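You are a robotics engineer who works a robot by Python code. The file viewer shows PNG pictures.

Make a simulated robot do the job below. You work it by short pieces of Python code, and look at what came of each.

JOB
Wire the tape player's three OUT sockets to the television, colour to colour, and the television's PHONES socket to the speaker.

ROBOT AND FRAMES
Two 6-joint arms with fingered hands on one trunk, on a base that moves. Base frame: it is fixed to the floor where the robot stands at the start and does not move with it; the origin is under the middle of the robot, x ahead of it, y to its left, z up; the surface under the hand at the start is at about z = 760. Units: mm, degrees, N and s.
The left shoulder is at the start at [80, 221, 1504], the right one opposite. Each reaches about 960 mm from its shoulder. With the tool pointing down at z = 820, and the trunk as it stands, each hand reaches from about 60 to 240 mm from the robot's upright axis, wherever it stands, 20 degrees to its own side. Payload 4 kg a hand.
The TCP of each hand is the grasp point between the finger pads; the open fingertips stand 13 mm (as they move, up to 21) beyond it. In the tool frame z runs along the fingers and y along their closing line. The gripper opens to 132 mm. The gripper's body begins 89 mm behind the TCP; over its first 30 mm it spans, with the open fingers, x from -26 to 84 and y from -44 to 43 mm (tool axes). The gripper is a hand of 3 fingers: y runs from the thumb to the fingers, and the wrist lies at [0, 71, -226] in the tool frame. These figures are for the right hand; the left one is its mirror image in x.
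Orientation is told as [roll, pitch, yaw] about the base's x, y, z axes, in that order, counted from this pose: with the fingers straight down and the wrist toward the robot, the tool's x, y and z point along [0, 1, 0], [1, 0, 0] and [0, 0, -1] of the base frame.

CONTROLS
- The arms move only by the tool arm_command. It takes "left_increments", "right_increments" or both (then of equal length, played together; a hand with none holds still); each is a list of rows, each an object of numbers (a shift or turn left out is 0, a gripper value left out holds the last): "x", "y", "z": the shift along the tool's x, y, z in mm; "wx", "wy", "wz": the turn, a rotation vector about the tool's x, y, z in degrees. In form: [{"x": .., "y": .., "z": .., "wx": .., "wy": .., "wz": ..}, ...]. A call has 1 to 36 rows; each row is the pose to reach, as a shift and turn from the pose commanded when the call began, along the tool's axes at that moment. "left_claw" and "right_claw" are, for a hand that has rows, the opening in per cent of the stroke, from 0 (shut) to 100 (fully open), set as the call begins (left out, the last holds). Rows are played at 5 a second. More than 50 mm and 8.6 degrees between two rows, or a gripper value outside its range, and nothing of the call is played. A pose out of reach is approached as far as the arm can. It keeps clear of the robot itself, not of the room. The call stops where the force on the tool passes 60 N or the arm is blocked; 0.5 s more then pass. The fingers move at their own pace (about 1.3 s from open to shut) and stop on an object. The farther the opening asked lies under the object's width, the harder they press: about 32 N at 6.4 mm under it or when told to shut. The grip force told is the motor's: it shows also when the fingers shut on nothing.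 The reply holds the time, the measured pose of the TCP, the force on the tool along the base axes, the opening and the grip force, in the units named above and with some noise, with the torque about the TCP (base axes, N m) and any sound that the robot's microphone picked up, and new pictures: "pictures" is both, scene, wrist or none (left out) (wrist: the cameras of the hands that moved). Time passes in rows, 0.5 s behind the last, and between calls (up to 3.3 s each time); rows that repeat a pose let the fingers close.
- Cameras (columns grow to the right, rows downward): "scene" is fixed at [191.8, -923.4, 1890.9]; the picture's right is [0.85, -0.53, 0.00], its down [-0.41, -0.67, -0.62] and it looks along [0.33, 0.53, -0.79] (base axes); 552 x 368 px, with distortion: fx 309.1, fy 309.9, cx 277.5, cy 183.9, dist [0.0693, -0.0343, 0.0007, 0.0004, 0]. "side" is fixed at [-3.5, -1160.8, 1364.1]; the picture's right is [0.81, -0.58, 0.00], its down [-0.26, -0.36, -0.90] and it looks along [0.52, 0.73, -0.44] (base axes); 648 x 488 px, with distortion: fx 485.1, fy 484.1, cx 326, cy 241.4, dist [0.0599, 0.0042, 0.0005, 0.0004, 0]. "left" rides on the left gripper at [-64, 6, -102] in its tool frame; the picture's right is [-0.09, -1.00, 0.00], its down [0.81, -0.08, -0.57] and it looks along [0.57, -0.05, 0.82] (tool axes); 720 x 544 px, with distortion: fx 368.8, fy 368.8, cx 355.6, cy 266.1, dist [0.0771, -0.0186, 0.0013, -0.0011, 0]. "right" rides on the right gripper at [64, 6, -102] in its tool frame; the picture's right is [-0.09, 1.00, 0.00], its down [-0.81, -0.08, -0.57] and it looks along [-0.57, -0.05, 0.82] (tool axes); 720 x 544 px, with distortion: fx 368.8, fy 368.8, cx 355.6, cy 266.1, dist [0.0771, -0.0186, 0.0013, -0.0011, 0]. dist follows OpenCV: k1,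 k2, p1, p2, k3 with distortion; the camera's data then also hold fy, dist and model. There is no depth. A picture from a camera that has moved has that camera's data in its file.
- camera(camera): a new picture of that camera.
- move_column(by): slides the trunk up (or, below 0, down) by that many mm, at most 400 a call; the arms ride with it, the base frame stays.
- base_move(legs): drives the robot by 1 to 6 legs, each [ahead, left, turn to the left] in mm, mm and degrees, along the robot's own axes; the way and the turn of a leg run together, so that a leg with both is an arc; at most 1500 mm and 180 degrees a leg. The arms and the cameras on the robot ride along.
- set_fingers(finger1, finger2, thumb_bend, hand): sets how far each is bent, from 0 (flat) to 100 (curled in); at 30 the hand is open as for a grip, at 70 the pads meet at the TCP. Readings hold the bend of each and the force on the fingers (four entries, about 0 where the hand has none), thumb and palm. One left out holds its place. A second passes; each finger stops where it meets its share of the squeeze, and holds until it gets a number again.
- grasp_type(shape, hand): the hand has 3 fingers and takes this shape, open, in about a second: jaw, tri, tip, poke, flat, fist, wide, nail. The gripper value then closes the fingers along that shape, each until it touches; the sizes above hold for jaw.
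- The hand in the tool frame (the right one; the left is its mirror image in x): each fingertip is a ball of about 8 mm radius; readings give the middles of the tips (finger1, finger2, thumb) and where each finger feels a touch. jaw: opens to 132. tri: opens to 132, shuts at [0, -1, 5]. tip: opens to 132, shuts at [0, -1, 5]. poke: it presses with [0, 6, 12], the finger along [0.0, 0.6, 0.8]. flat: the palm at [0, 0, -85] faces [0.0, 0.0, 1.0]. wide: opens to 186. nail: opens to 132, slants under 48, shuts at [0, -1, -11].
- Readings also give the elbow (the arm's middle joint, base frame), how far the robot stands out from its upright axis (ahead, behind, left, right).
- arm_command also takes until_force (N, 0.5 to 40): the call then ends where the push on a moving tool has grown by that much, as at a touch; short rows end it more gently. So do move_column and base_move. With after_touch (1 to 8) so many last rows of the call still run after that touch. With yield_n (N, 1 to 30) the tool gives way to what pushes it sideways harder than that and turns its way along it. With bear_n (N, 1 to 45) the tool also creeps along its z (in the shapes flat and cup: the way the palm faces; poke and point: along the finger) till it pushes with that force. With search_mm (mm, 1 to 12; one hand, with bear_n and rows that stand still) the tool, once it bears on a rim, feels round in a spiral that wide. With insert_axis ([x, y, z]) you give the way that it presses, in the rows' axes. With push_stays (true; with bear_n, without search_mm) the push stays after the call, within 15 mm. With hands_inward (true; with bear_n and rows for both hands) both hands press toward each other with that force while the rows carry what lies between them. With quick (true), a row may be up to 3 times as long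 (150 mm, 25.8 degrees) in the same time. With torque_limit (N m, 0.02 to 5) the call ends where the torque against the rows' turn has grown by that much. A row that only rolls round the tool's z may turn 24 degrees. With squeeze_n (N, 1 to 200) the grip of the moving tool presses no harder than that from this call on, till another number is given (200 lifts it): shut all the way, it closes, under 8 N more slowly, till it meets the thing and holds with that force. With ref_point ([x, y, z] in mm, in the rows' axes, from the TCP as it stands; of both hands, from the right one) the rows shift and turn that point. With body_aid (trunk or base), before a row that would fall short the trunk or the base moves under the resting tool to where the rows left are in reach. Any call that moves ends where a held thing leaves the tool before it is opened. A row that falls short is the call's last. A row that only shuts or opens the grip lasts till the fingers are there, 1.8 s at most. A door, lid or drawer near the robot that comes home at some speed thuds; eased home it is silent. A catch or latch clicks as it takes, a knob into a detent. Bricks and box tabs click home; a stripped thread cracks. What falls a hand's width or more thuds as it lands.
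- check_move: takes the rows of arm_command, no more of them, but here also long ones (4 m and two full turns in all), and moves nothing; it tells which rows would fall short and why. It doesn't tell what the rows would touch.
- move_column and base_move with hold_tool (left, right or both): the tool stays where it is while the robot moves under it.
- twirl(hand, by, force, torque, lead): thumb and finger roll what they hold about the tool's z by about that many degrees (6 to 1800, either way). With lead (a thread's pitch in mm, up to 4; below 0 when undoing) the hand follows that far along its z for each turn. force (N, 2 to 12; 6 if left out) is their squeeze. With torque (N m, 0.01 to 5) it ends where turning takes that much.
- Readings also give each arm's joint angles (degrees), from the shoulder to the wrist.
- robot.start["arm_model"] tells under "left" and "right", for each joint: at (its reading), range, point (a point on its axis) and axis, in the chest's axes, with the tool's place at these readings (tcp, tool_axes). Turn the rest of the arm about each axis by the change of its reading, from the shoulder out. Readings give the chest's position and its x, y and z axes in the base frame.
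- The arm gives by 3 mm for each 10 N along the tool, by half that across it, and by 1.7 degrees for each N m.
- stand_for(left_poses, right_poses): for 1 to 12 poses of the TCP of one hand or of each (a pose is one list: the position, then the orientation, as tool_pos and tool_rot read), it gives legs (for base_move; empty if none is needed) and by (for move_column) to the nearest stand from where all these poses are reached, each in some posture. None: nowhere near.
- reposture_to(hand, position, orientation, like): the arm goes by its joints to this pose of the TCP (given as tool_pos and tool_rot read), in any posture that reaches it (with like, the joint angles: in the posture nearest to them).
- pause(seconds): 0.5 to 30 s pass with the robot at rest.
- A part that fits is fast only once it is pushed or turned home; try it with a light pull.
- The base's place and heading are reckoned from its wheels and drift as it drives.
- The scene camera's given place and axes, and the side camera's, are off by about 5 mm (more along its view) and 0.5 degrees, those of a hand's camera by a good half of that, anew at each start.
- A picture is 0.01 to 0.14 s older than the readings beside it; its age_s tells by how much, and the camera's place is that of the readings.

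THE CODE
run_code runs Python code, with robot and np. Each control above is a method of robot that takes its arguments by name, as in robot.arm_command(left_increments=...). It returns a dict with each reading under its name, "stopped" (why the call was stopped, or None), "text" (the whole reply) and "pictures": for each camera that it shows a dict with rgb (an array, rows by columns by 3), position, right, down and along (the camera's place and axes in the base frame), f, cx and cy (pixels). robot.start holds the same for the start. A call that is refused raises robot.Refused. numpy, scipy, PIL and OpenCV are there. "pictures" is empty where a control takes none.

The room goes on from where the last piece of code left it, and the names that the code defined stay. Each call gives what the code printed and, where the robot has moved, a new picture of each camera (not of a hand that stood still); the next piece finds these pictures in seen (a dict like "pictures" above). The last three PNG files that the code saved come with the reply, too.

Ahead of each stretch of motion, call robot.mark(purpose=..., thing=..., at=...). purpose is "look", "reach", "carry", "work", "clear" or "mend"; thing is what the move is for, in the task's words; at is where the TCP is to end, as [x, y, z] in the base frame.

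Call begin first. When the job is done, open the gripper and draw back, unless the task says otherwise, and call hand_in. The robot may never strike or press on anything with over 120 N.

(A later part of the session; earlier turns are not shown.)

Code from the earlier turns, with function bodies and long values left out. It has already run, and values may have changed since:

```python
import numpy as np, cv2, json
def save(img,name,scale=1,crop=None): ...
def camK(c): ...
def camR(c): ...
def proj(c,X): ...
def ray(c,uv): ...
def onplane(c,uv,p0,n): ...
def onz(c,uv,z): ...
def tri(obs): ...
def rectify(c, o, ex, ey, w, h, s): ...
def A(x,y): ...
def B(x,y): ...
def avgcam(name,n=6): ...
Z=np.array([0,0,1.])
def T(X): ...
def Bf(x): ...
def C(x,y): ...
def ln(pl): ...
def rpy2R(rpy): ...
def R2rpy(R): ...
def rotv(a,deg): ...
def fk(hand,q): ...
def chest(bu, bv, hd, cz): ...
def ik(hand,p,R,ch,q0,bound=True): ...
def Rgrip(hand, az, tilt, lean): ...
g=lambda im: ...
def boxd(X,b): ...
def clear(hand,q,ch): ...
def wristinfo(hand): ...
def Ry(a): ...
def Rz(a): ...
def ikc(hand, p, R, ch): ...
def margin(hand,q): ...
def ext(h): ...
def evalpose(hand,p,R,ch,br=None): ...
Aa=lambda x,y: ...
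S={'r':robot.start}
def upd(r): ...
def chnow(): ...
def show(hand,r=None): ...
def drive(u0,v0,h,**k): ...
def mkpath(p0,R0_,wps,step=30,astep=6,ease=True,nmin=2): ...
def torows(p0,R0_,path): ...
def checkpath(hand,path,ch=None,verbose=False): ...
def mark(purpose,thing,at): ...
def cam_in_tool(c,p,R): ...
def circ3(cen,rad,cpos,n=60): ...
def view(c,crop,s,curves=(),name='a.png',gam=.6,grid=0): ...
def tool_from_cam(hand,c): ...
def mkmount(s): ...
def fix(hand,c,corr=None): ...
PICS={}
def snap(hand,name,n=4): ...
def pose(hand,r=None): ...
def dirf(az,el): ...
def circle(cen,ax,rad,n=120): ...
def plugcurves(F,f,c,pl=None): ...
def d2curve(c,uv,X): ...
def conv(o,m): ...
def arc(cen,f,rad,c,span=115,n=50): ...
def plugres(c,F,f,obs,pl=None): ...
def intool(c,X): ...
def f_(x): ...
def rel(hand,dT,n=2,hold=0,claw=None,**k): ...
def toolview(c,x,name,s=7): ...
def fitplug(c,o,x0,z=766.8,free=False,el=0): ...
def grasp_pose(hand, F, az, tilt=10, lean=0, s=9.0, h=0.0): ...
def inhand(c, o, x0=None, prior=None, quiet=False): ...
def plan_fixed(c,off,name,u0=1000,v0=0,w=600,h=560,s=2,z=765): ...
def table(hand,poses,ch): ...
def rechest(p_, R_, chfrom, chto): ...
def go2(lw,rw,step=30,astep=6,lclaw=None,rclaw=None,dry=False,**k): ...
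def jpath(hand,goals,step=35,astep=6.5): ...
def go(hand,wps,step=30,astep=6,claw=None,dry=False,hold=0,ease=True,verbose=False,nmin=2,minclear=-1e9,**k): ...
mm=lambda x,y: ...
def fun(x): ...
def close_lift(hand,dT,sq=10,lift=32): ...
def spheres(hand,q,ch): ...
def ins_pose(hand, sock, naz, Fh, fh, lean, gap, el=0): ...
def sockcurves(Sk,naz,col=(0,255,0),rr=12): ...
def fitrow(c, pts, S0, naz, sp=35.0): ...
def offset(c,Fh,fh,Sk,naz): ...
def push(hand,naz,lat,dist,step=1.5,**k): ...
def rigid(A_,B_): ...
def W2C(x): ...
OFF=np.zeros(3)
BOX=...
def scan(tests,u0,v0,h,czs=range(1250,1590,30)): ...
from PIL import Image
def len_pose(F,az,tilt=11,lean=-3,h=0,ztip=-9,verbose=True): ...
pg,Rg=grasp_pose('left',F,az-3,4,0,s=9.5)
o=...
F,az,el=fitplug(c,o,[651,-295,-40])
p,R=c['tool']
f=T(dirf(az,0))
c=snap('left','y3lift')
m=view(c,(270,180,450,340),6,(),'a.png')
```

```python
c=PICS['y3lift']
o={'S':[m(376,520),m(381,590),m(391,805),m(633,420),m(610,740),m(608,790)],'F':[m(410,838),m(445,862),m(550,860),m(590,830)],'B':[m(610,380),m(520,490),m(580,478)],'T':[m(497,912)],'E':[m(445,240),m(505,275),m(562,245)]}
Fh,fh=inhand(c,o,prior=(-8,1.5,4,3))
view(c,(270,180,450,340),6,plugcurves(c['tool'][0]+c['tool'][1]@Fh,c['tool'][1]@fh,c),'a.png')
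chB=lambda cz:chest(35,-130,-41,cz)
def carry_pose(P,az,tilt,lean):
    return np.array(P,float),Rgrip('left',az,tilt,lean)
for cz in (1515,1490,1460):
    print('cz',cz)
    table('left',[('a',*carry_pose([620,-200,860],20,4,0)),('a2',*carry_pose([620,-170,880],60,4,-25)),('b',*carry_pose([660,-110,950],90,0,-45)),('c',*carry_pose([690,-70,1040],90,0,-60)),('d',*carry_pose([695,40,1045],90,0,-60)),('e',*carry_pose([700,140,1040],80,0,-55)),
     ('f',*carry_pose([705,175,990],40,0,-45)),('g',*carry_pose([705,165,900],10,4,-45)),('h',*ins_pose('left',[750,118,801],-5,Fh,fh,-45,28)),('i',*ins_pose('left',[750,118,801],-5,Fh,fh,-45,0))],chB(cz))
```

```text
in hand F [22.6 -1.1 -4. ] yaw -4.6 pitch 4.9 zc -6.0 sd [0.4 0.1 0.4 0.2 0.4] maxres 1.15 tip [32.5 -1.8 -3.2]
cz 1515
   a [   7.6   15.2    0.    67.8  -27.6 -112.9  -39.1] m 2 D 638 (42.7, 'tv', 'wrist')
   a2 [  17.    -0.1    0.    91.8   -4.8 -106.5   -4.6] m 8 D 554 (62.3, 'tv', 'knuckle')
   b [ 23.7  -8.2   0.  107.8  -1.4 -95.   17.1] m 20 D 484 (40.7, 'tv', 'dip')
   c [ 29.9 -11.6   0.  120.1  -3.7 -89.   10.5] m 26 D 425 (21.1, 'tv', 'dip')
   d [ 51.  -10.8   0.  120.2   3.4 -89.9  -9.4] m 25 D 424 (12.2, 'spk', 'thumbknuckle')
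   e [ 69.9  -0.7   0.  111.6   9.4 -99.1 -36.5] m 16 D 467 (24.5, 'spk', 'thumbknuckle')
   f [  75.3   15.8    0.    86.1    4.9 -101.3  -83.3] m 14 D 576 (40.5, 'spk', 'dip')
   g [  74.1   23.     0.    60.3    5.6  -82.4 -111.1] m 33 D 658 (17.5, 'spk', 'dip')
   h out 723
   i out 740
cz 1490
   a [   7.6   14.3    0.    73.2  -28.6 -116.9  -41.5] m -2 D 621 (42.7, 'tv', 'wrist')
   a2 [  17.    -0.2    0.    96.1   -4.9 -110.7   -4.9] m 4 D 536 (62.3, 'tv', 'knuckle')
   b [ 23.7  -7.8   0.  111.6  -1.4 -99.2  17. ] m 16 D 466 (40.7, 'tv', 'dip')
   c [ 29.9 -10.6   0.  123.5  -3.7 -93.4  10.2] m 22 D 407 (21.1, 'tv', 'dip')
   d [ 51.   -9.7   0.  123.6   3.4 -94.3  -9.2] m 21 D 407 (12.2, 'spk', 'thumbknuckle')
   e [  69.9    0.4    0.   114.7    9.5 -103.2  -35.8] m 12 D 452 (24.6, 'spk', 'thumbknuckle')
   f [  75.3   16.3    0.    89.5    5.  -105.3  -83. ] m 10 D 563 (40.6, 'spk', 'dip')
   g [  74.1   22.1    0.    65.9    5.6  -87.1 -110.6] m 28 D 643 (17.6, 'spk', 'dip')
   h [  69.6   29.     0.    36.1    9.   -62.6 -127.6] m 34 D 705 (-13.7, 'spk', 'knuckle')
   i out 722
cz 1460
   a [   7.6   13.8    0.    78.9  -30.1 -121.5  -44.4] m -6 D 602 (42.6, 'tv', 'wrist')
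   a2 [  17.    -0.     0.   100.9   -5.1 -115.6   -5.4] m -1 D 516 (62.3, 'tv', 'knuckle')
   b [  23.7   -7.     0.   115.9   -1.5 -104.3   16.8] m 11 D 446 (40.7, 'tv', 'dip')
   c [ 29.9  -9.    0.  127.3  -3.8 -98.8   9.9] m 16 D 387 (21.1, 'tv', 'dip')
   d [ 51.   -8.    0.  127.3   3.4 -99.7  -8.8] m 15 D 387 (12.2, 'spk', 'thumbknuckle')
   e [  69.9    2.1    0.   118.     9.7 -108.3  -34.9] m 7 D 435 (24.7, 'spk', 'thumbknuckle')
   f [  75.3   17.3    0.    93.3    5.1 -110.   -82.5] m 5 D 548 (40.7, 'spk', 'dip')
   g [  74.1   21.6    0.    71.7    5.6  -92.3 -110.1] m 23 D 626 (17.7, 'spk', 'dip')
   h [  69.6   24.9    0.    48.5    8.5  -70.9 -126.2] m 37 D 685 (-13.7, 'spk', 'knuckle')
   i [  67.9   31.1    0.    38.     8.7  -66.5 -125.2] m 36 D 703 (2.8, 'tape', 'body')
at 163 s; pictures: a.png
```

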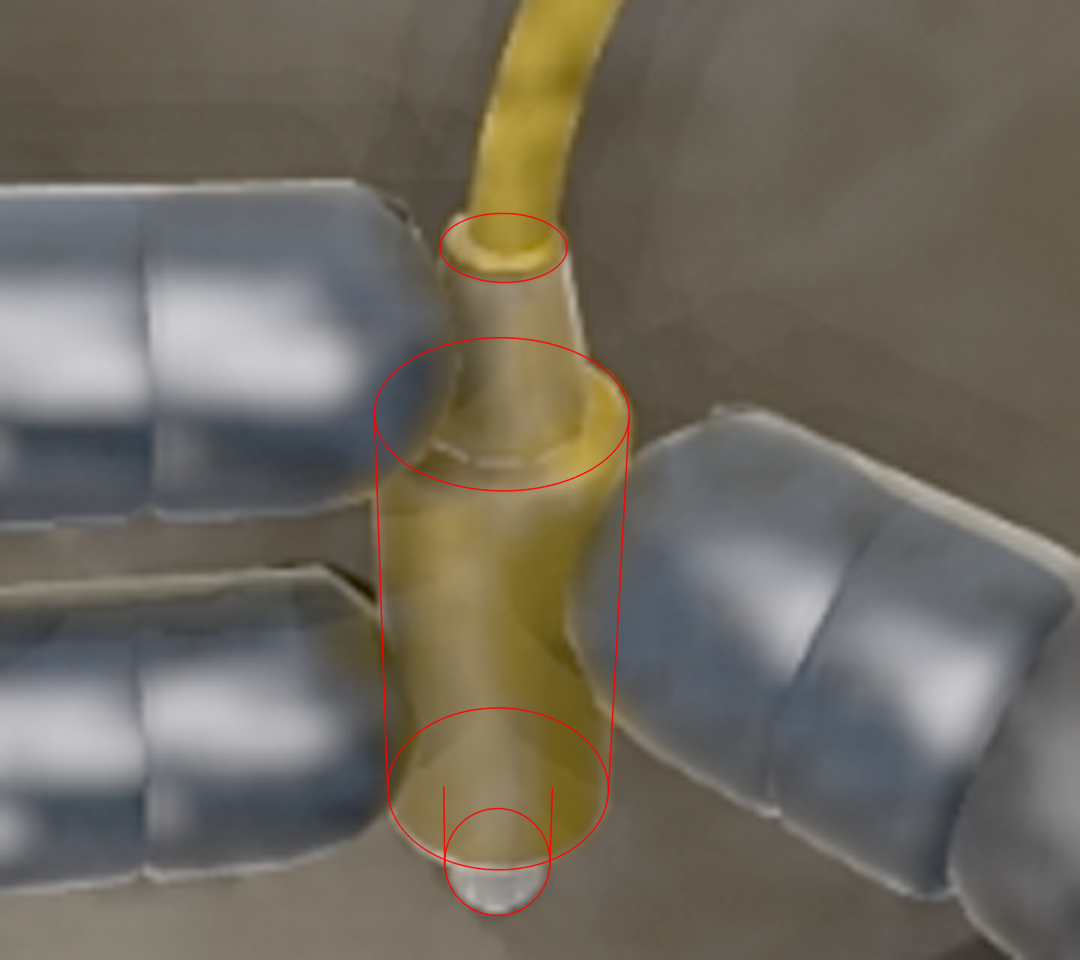

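```python
W=[([636,-245,815],Rgrip('left',-5,4,-4)),([630,-180,840],Rgrip('left',45,4,-16)),([636,-125,880],Rgrip('left',88,2,-30))]
go('left',W,step=22,astep=6.5,dry=True)
for t in np.linspace(0,1,6):
    table('left',[('t%.1f'%t,np.array(W[-1][0],float),W[-1][1])],chest(52-17*t,-527+397*t,-41,1515))
print(S['r']['stands out'], T(np.r_[S['r']['robot x, y, heading'][:2],0]), T(S['r']['right_tool_pos']))
```

```text
path n 23 margin 18.9 Dmax 612 clear (37.7, 'tv', 'thumbknuckle') maxdq 6.5 end q [ 81.2   7.6   0.   81.9  -8.  -96.1 -41.4]
   t0.0 [ 81.1   7.9   0.   81.7  -8.  -96.2 -41.4] m 19 D 592 (52.3, 'tv', 'knuckle')
   t0.2 [ 71.8   1.1   0.   89.9  -6.9 -98.7 -32.2] m 16 D 561 (52.4, 'tv', 'knuckle')
   t0.4 [  60.5   -3.7    0.    95.1   -5.2 -100.3  -20.9] m 15 D 540 (52.5, 'tv', 'knuckle')
   t0.6 [  47.7   -5.9    0.    97.4   -3.1 -101.3   -7.9] m 14 D 531 (52.5, 'tv', 'knuckle')
   t0.8 [  34.5   -5.4    0.    96.9   -0.7 -101.8    5.5] m 13 D 533 (52.5, 'tv', 'knuckle')
   t1.0 [  22.2   -2.2    0.    93.6    1.5 -101.6   18.1] m 13 D 547 (52.5, 'tv', 'knuckle')
[380.0, 290.0, 640.0, 583.0] [  51.3 -522.7    0. ] [  -53.  -1119.7  1044.4]
at 163 s; pictures: none, as the robot has not moved
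```

```python
mark('carry','yellow plug to tape player OUT',[715,118,801])
go('left',W,step=22,astep=6.5,minclear=15)
sd=avgcam('side',4); view(sd,(240,220,400,340),8,(),'b.png',gam=.8);
```

```text
path n 23 margin 18.9 Dmax 612 clear (37.7, 'tv', 'thumbknuckle') maxdq 6.5 end q [ 81.2   7.6   0.   81.9  -8.  -96.1 -41.4]
t 167.8 stop: None | T pos [ 637.8 -122.4  879.3] F(T) [0.6 0.1 0.6] M [-0.01, -0.0, 0.01] open 7.9 grip 9.8
   q [81.8, 8.3, 0.0, 81.6, -8.1, -96.3, -42.5] tips [[-11.5, 11.3, -10.7], [12.2, 10.8, -11.7], [-0.7, -12.7, -12.9]] ff [3.2, 4.2, 0.1, 0.0, 7.2, 0.0] bend [73.0, 73.0, 55.0]
   > left_touch: [[-10.5, 5.9, -9.9], [10.8, 5.9, -9.5], [-0.1, -6.0, -10.2]]
   > left joints allow a turn about the tool's z of: [110.0, -220.0]
at 168 s; pictures: scene, left, side, b.png
```

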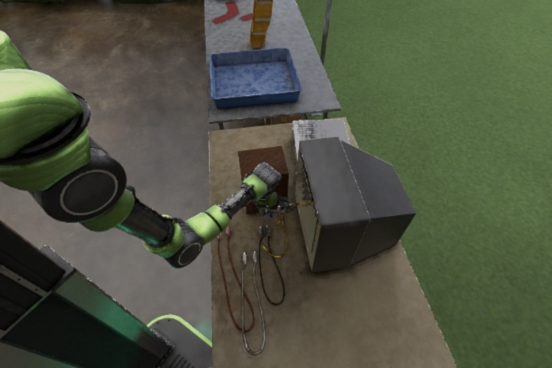

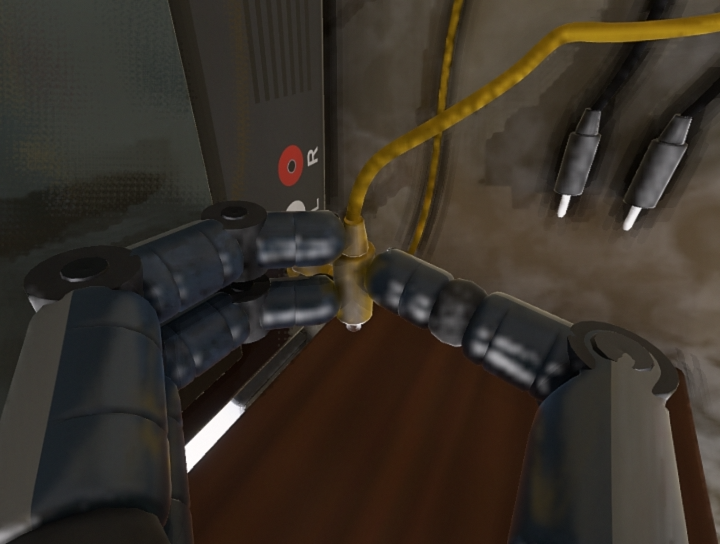

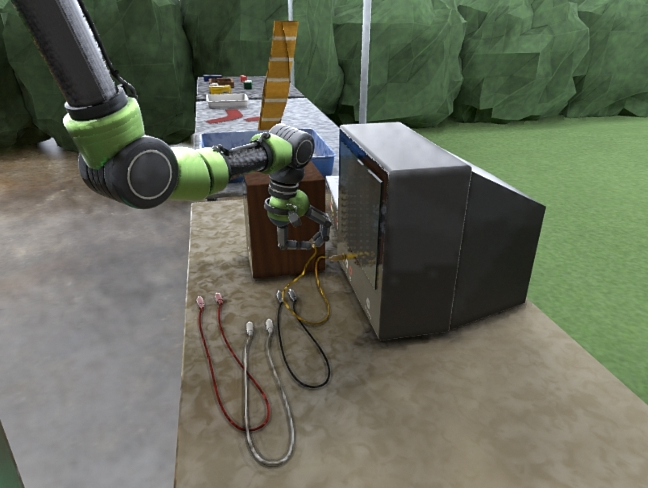

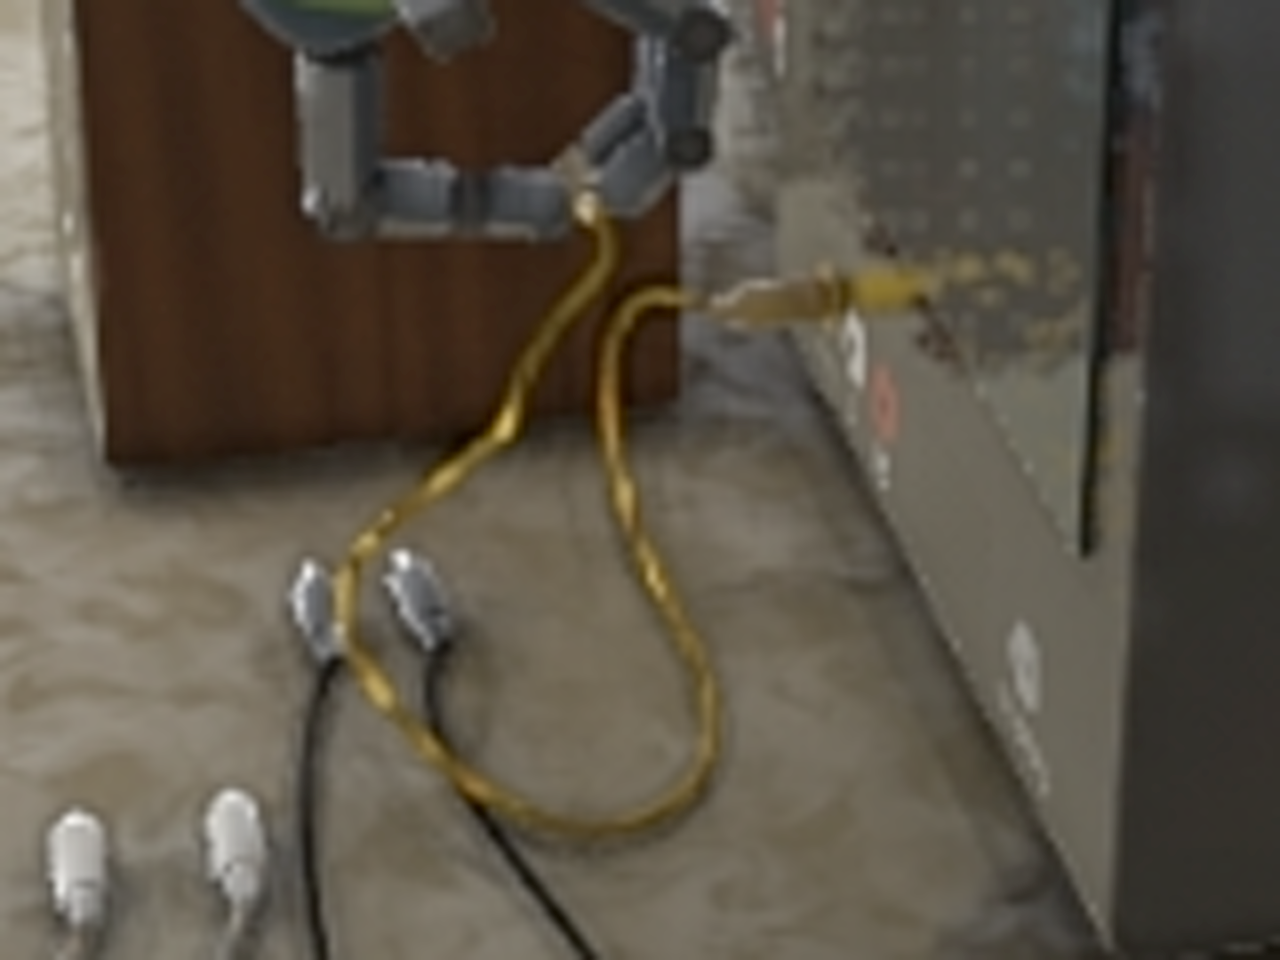

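```python
c0=snap('left','hold0')
mark('carry','yellow plug to tape player OUT',T(pose('left')[0]))
r=drive(35,-130,-41,hold_tool='left')
print(r['stopped']); show('left')
print(T(np.r_[r['robot x, y, heading'][:2],0]),r['robot x, y, heading'][2],r['chest position'])
c1=snap('left','hold1')
im=np.concatenate([c0['rgb'],c1['rgb']],1); Image.fromarray((255*(im/255.)**.6).astype(np.uint8)).save('a.png')
```

```text
leg [-269.9  285.7] 0.0
None
t 176.4 stop: None | T pos [ 637.7 -121.6  880.8] F(T) [-1.1  0.1  0.7] M [-0.01, 0.02, -0.02] open 7.8 grip 10.5
   q [23.3, -3.2, 0.0, 95.0, 1.2, -101.7, 16.6] tips [[-11.5, 11.3, -10.7], [12.2, 10.8, -11.7], [-0.7, -12.7, -12.9]] ff [3.2, 4.1, 0.0, 0.0, 7.1, 0.1] bend [73.0, 73.0, 55.0]
   > left_touch: [[-10.2, 5.5, -10.0], [11.3, 5.9, -9.9], [-0.2, -4.1, -10.6]]
[  33.2 -132.4    0. ] -63.8 [-16.8, -137.6, 1515.4]
at 176 s; pictures: scene, right, side, a.png
```

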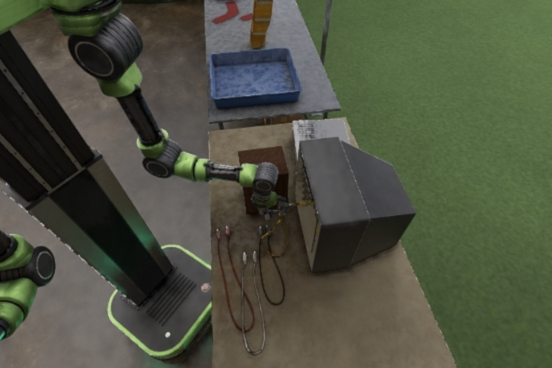

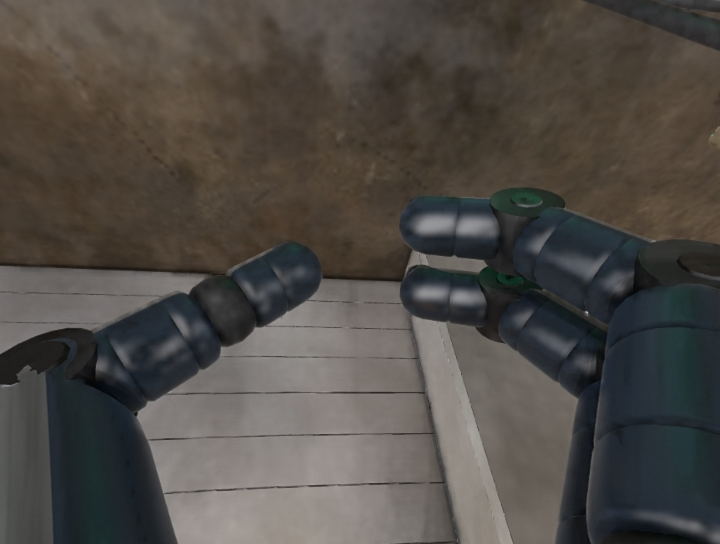

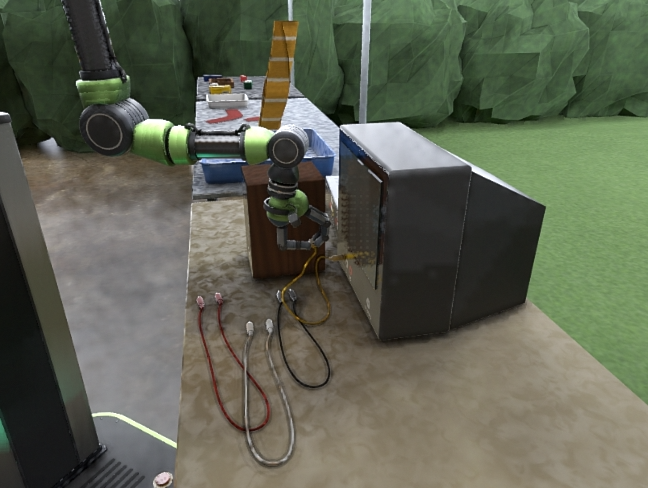

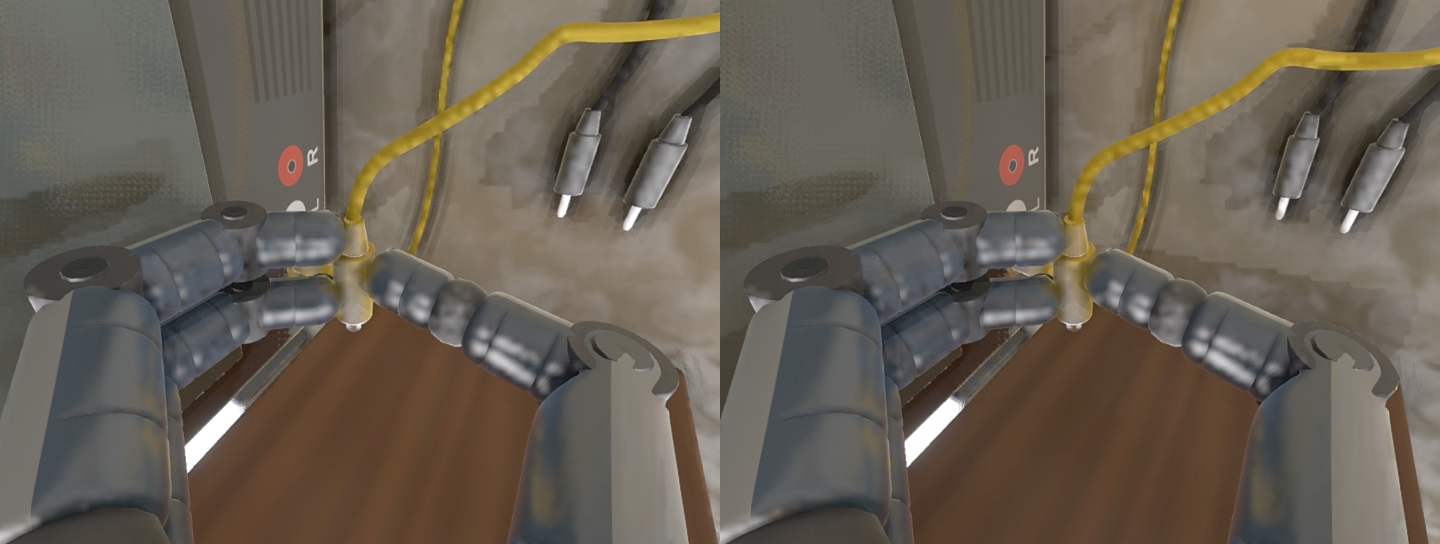

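```python
W=[([660,-105,950],Rgrip('left',90,1,-42)),([690,-85,1020],Rgrip('left',90,0,-53)),([697,-62,1048],Rgrip('left',90,0,-55))]
mark('carry','yellow plug to tape player OUT',[715,118,801])
go('left',W,step=20,astep=6,minclear=6)
c=snap('left','gap1')
sd=avgcam('side',4); view(sd,(240,130,400,340),5,(),'b.png',gam=.8);
def boxcurves(k,col=(255,0,0)):
    a,b=np.array(BOX[k][0],float)+OFF,np.array(BOX[k][1],float)+OFF; out=[]
    for i in range(3):
        j,l=[x for x in range(3) if x!=i]
        for s in (a,b):
            for t in (a,b):
                P=np.zeros((20,3)); P[:,i]=np.linspace(a[i],b[i],20); P[:,j]=s[j]; P[:,l]=t[l]
                out.append((np.array([Bf(x) for x in P]),col))
    return out
def front(c,cur):
    o=[]
    for X,col in cur:
        d=X-c['position']; k=(d@c['along'])/np.linalg.norm(d,axis=1)>0.6
        if k.sum()>1: o.append((X[k],col))
    return o
view(c,(0,0,720,544),2,front(c,boxcurves('spk')+boxcurves('tape',(0,255,0))),'a.png');
```

```text
path n 12 margin 13.6 Dmax 537 clear (10.6, 'tv', 'dip') maxdq 3.6 end q [ 32.3  -8.    0.  120.4  -2.1 -97.7   8. ]
t 179.3 stop: None | T pos [ 694.2  -59.6 1048.3] F(T) [-0.2 -0.3  1.4] M [-0.02, 0.03, -0.01] open 7.3 grip 10.1
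   q [33.2, -8.6, 0.0, 121.4, -1.8, -97.8, 7.0] tips [[-11.5, 11.3, -10.7], [12.2, 10.8, -11.7], [-0.7, -12.7, -12.9]] ff [3.0, 3.9, 0.0, 0.1, 6.8, 0.1] bend [73.0, 73.0, 55.0]
   > left_touch: [[-10.3, 5.0, -8.2], [10.9, 6.2, -9.7], [0.0, -6.6, -9.5]]
   > left joints allow a turn about the tool's z of: [180.0, -160.0]
at 179 s; pictures: scene, left, side, b.png, a.png
```

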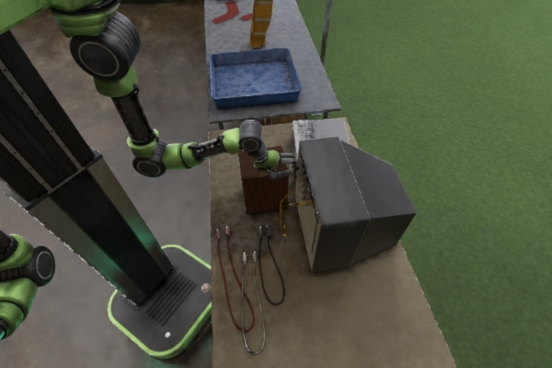

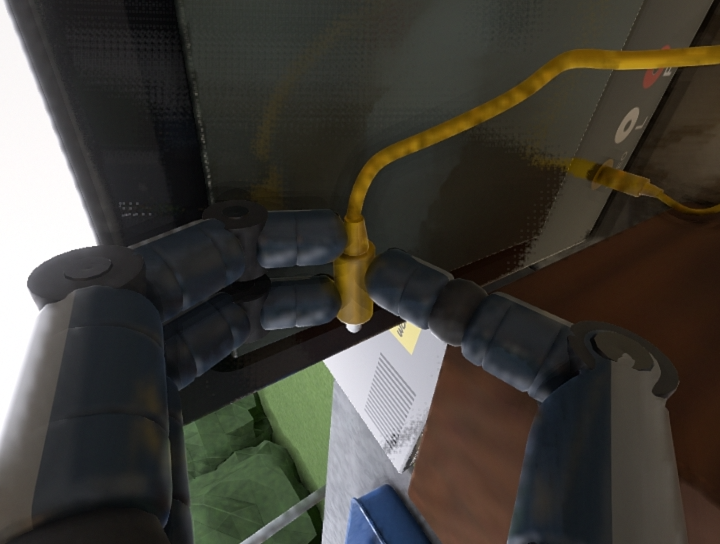

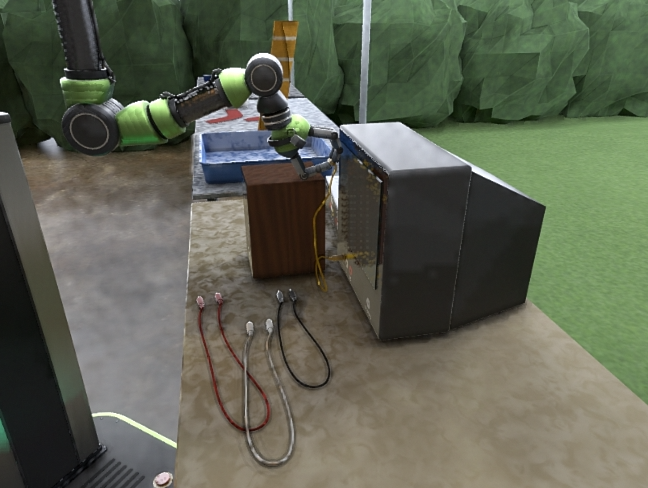

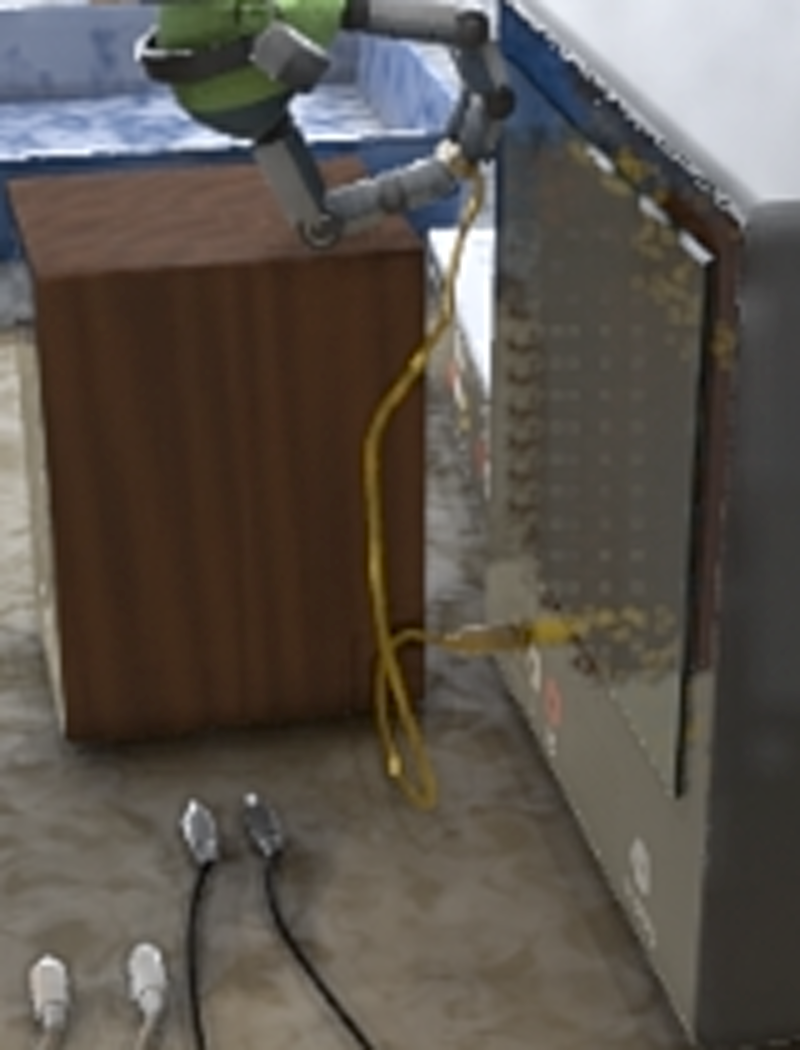

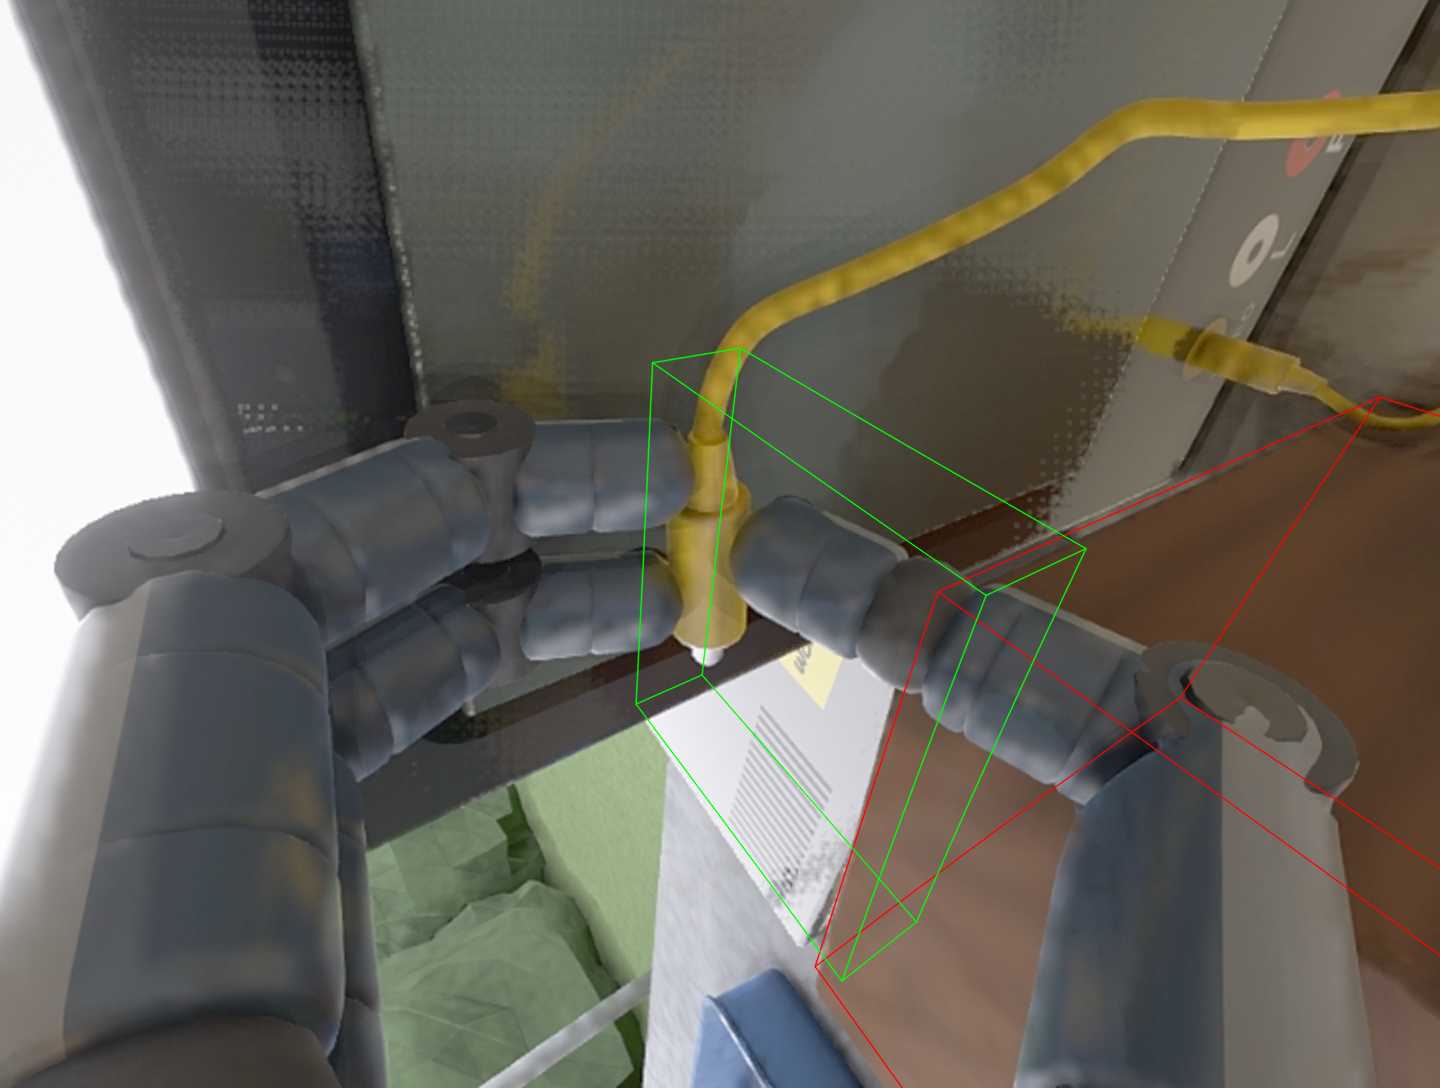

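```python
def strip(keys,crop=(310,195,410,345),s=4,name='a.png',Ff=None):
    ims=[]
    for k in keys:
        c=PICS[k]; cur=plugcurves(c['tool'][0]+c['tool'][1]@Ff[0],c['tool'][1]@Ff[1],c) if Ff else ()
        view(c,crop,s,cur,'tmp.png',gam=.55); ims.append(np.array(Image.open('tmp.png')))
    import os; os.remove('tmp.png')
    Image.fromarray(np.concatenate(ims,1)).save(name)
strip(['y3lift','hold0','hold1','gap1'],Ff=(Fh,fh))
```

```text
at 179 s; pictures: a.png
```

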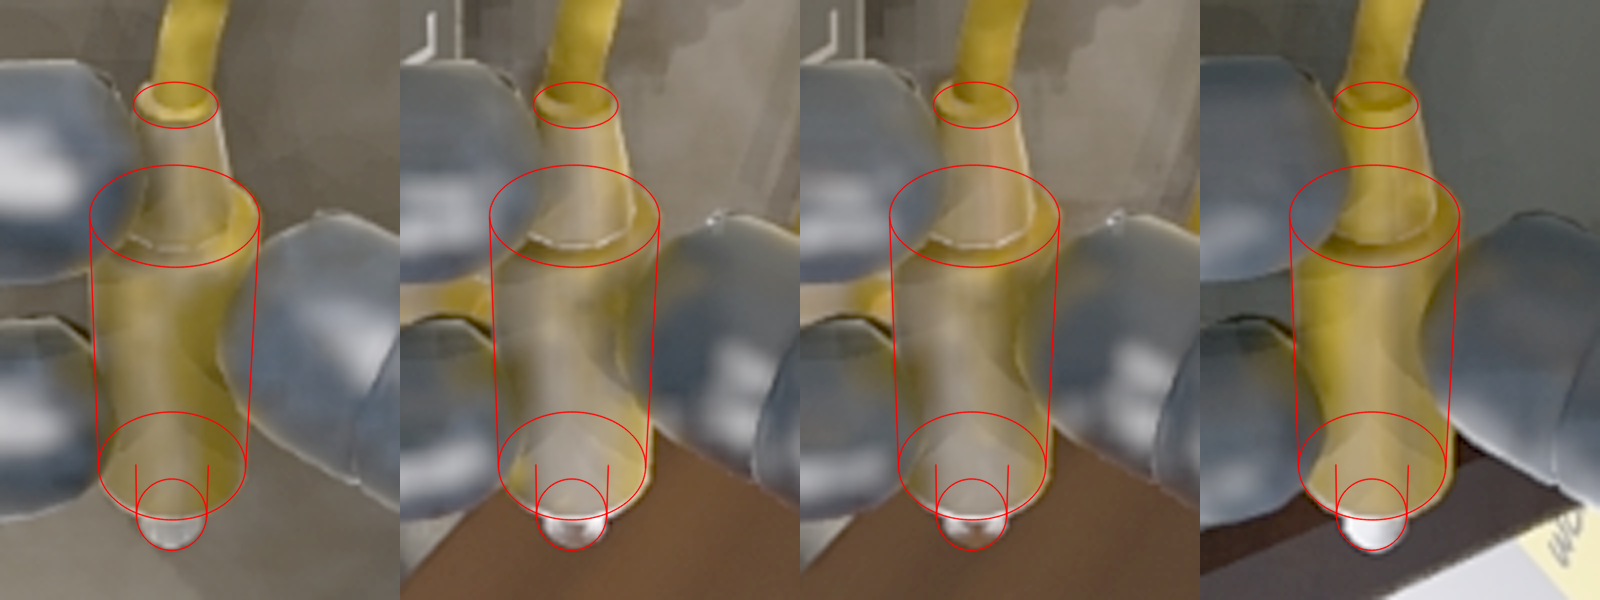

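```python
W=[([698,40,1047],Rgrip('left',90,0,-55)),([702,135,1045],Rgrip('left',85,0,-53)),([708,175,1025],Rgrip('left',65,0,-48))]
go('left',W,step=18,astep=6,minclear=6)
c=snap('left','gap2')
sd=avgcam('side',4); view(sd,(240,110,400,320),5,(),'b.png',gam=.8);
view(c,(0,0,720,544),2,front(c,boxcurves('spk')+boxcurves('tape',(0,255,0))),'a.png');
```

```text
path n 17 margin 10.2 Dmax 520 clear (9.4, 'tv', 'dip') maxdq 7.6 end q [  74.6    9.1    0.   100.     7.  -104.8  -56.7]
t 183.5 stop: None | T pos [ 708.7  175.6 1024.8] F(T) [ 0.2 -0.5  0.9] M [-0.01, -0.04, -0.01] open 7.5 grip 10.3
   q [75.2, 9.1, 0.0, 100.3, 7.1, -105.2, -57.0] tips [[-11.5, 11.3, -10.7], [12.2, 10.8, -11.7], [-0.7, -12.7, -12.9]] ff [3.9, 3.9, 0.1, 0.0, 7.4, 0.0] bend [73.0, 73.0, 55.0]
   > left_touch: [[-9.9, 5.0, -9.4], [11.0, 5.8, -8.7], [0.3, -5.3, -10.1]]
   > left joints allow a turn about the tool's z of: [110.0, -20.0]
at 184 s; pictures: scene, left, side, b.png, a.png
```

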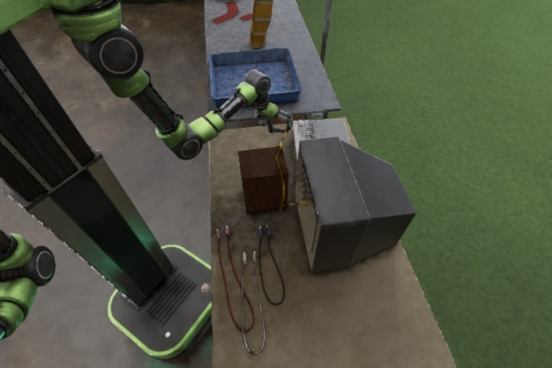

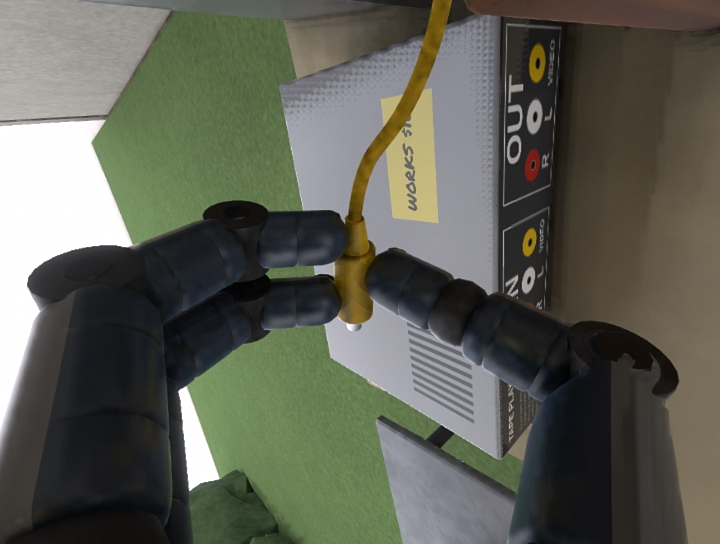

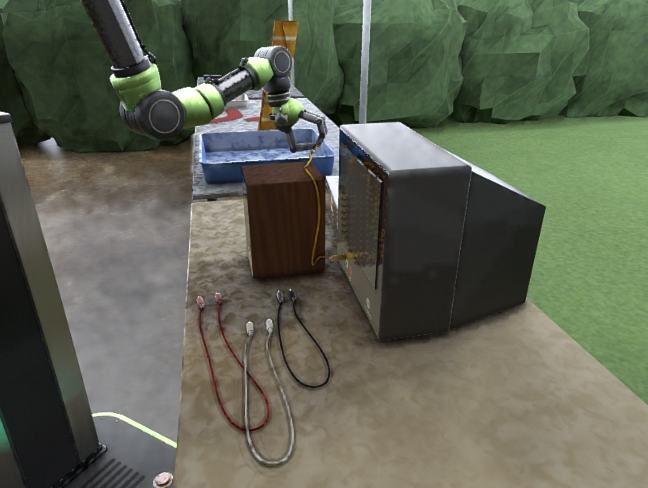

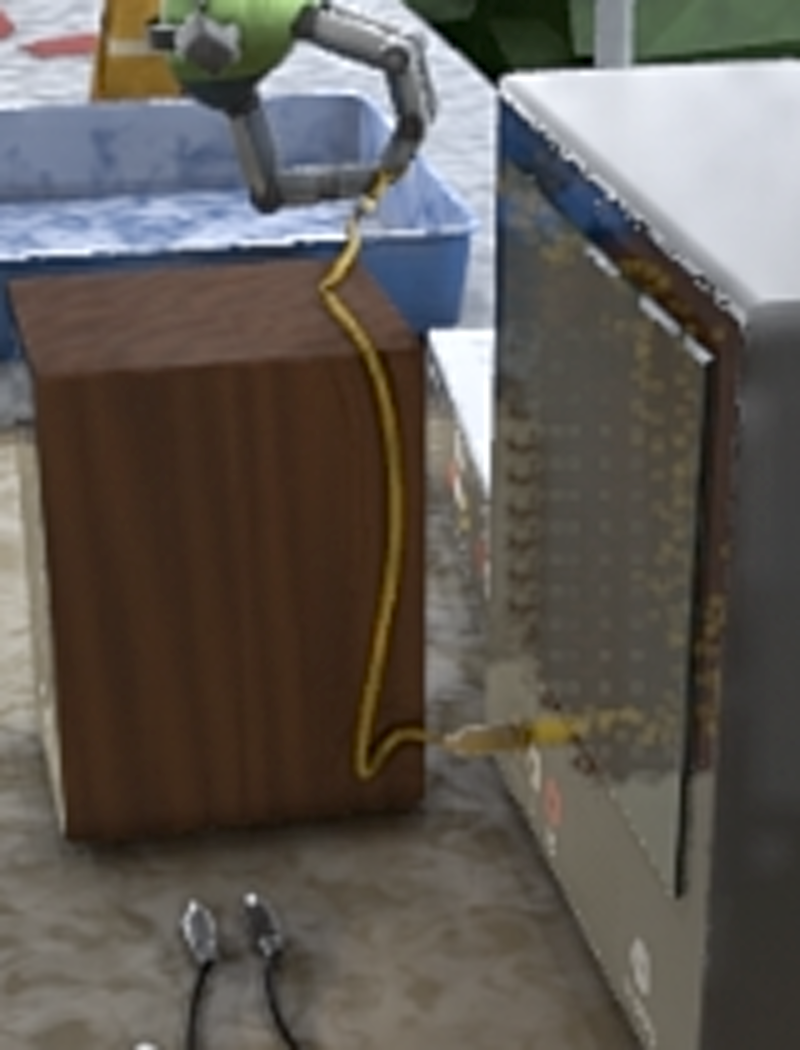

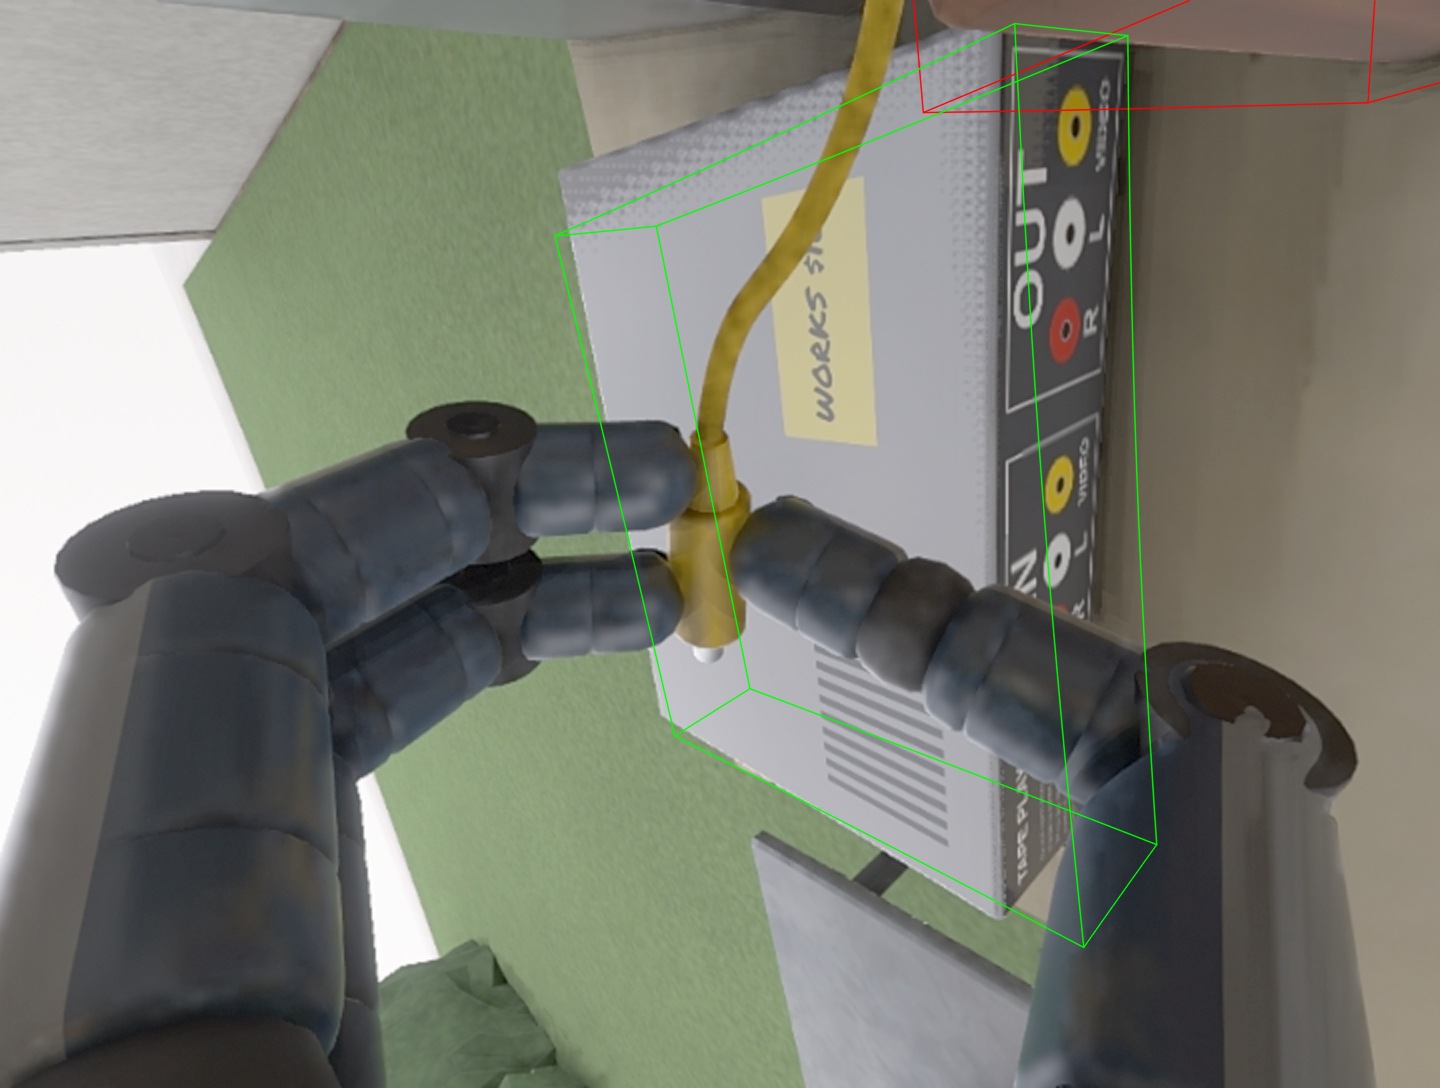

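```python
sc=avgcam('scene',8); ms=view(sc,(230,100,330,230),8,(),'a.png',gam=.7)
c=PICS['gap2']
m=lambda x,y:(x/2-.25,y/2-.25)
print('spk top corner (z=996)',T(onz(c,[m(932,12)],996)[0]),T(onz(c,[m(942,24)],996)[0]),T(onz(c,[m(1400,58)],996)[0]))
print('tape top edge',T(onz(c,[m(1003,40)],840)[0]),T(onz(c,[m(1000,915)],840)[0]))
m2=view(c,(480,20,600,320),4,(),'b.png')
```

```text
spk top corner (z=996) [679.4 114.2 996. ] [678.1 116.  996. ] [633.1 136.6 996. ]
tape top edge [753.8  83.  840. ] [789.  447.3 840. ]
at 184 s; pictures: a.png, b.png
```

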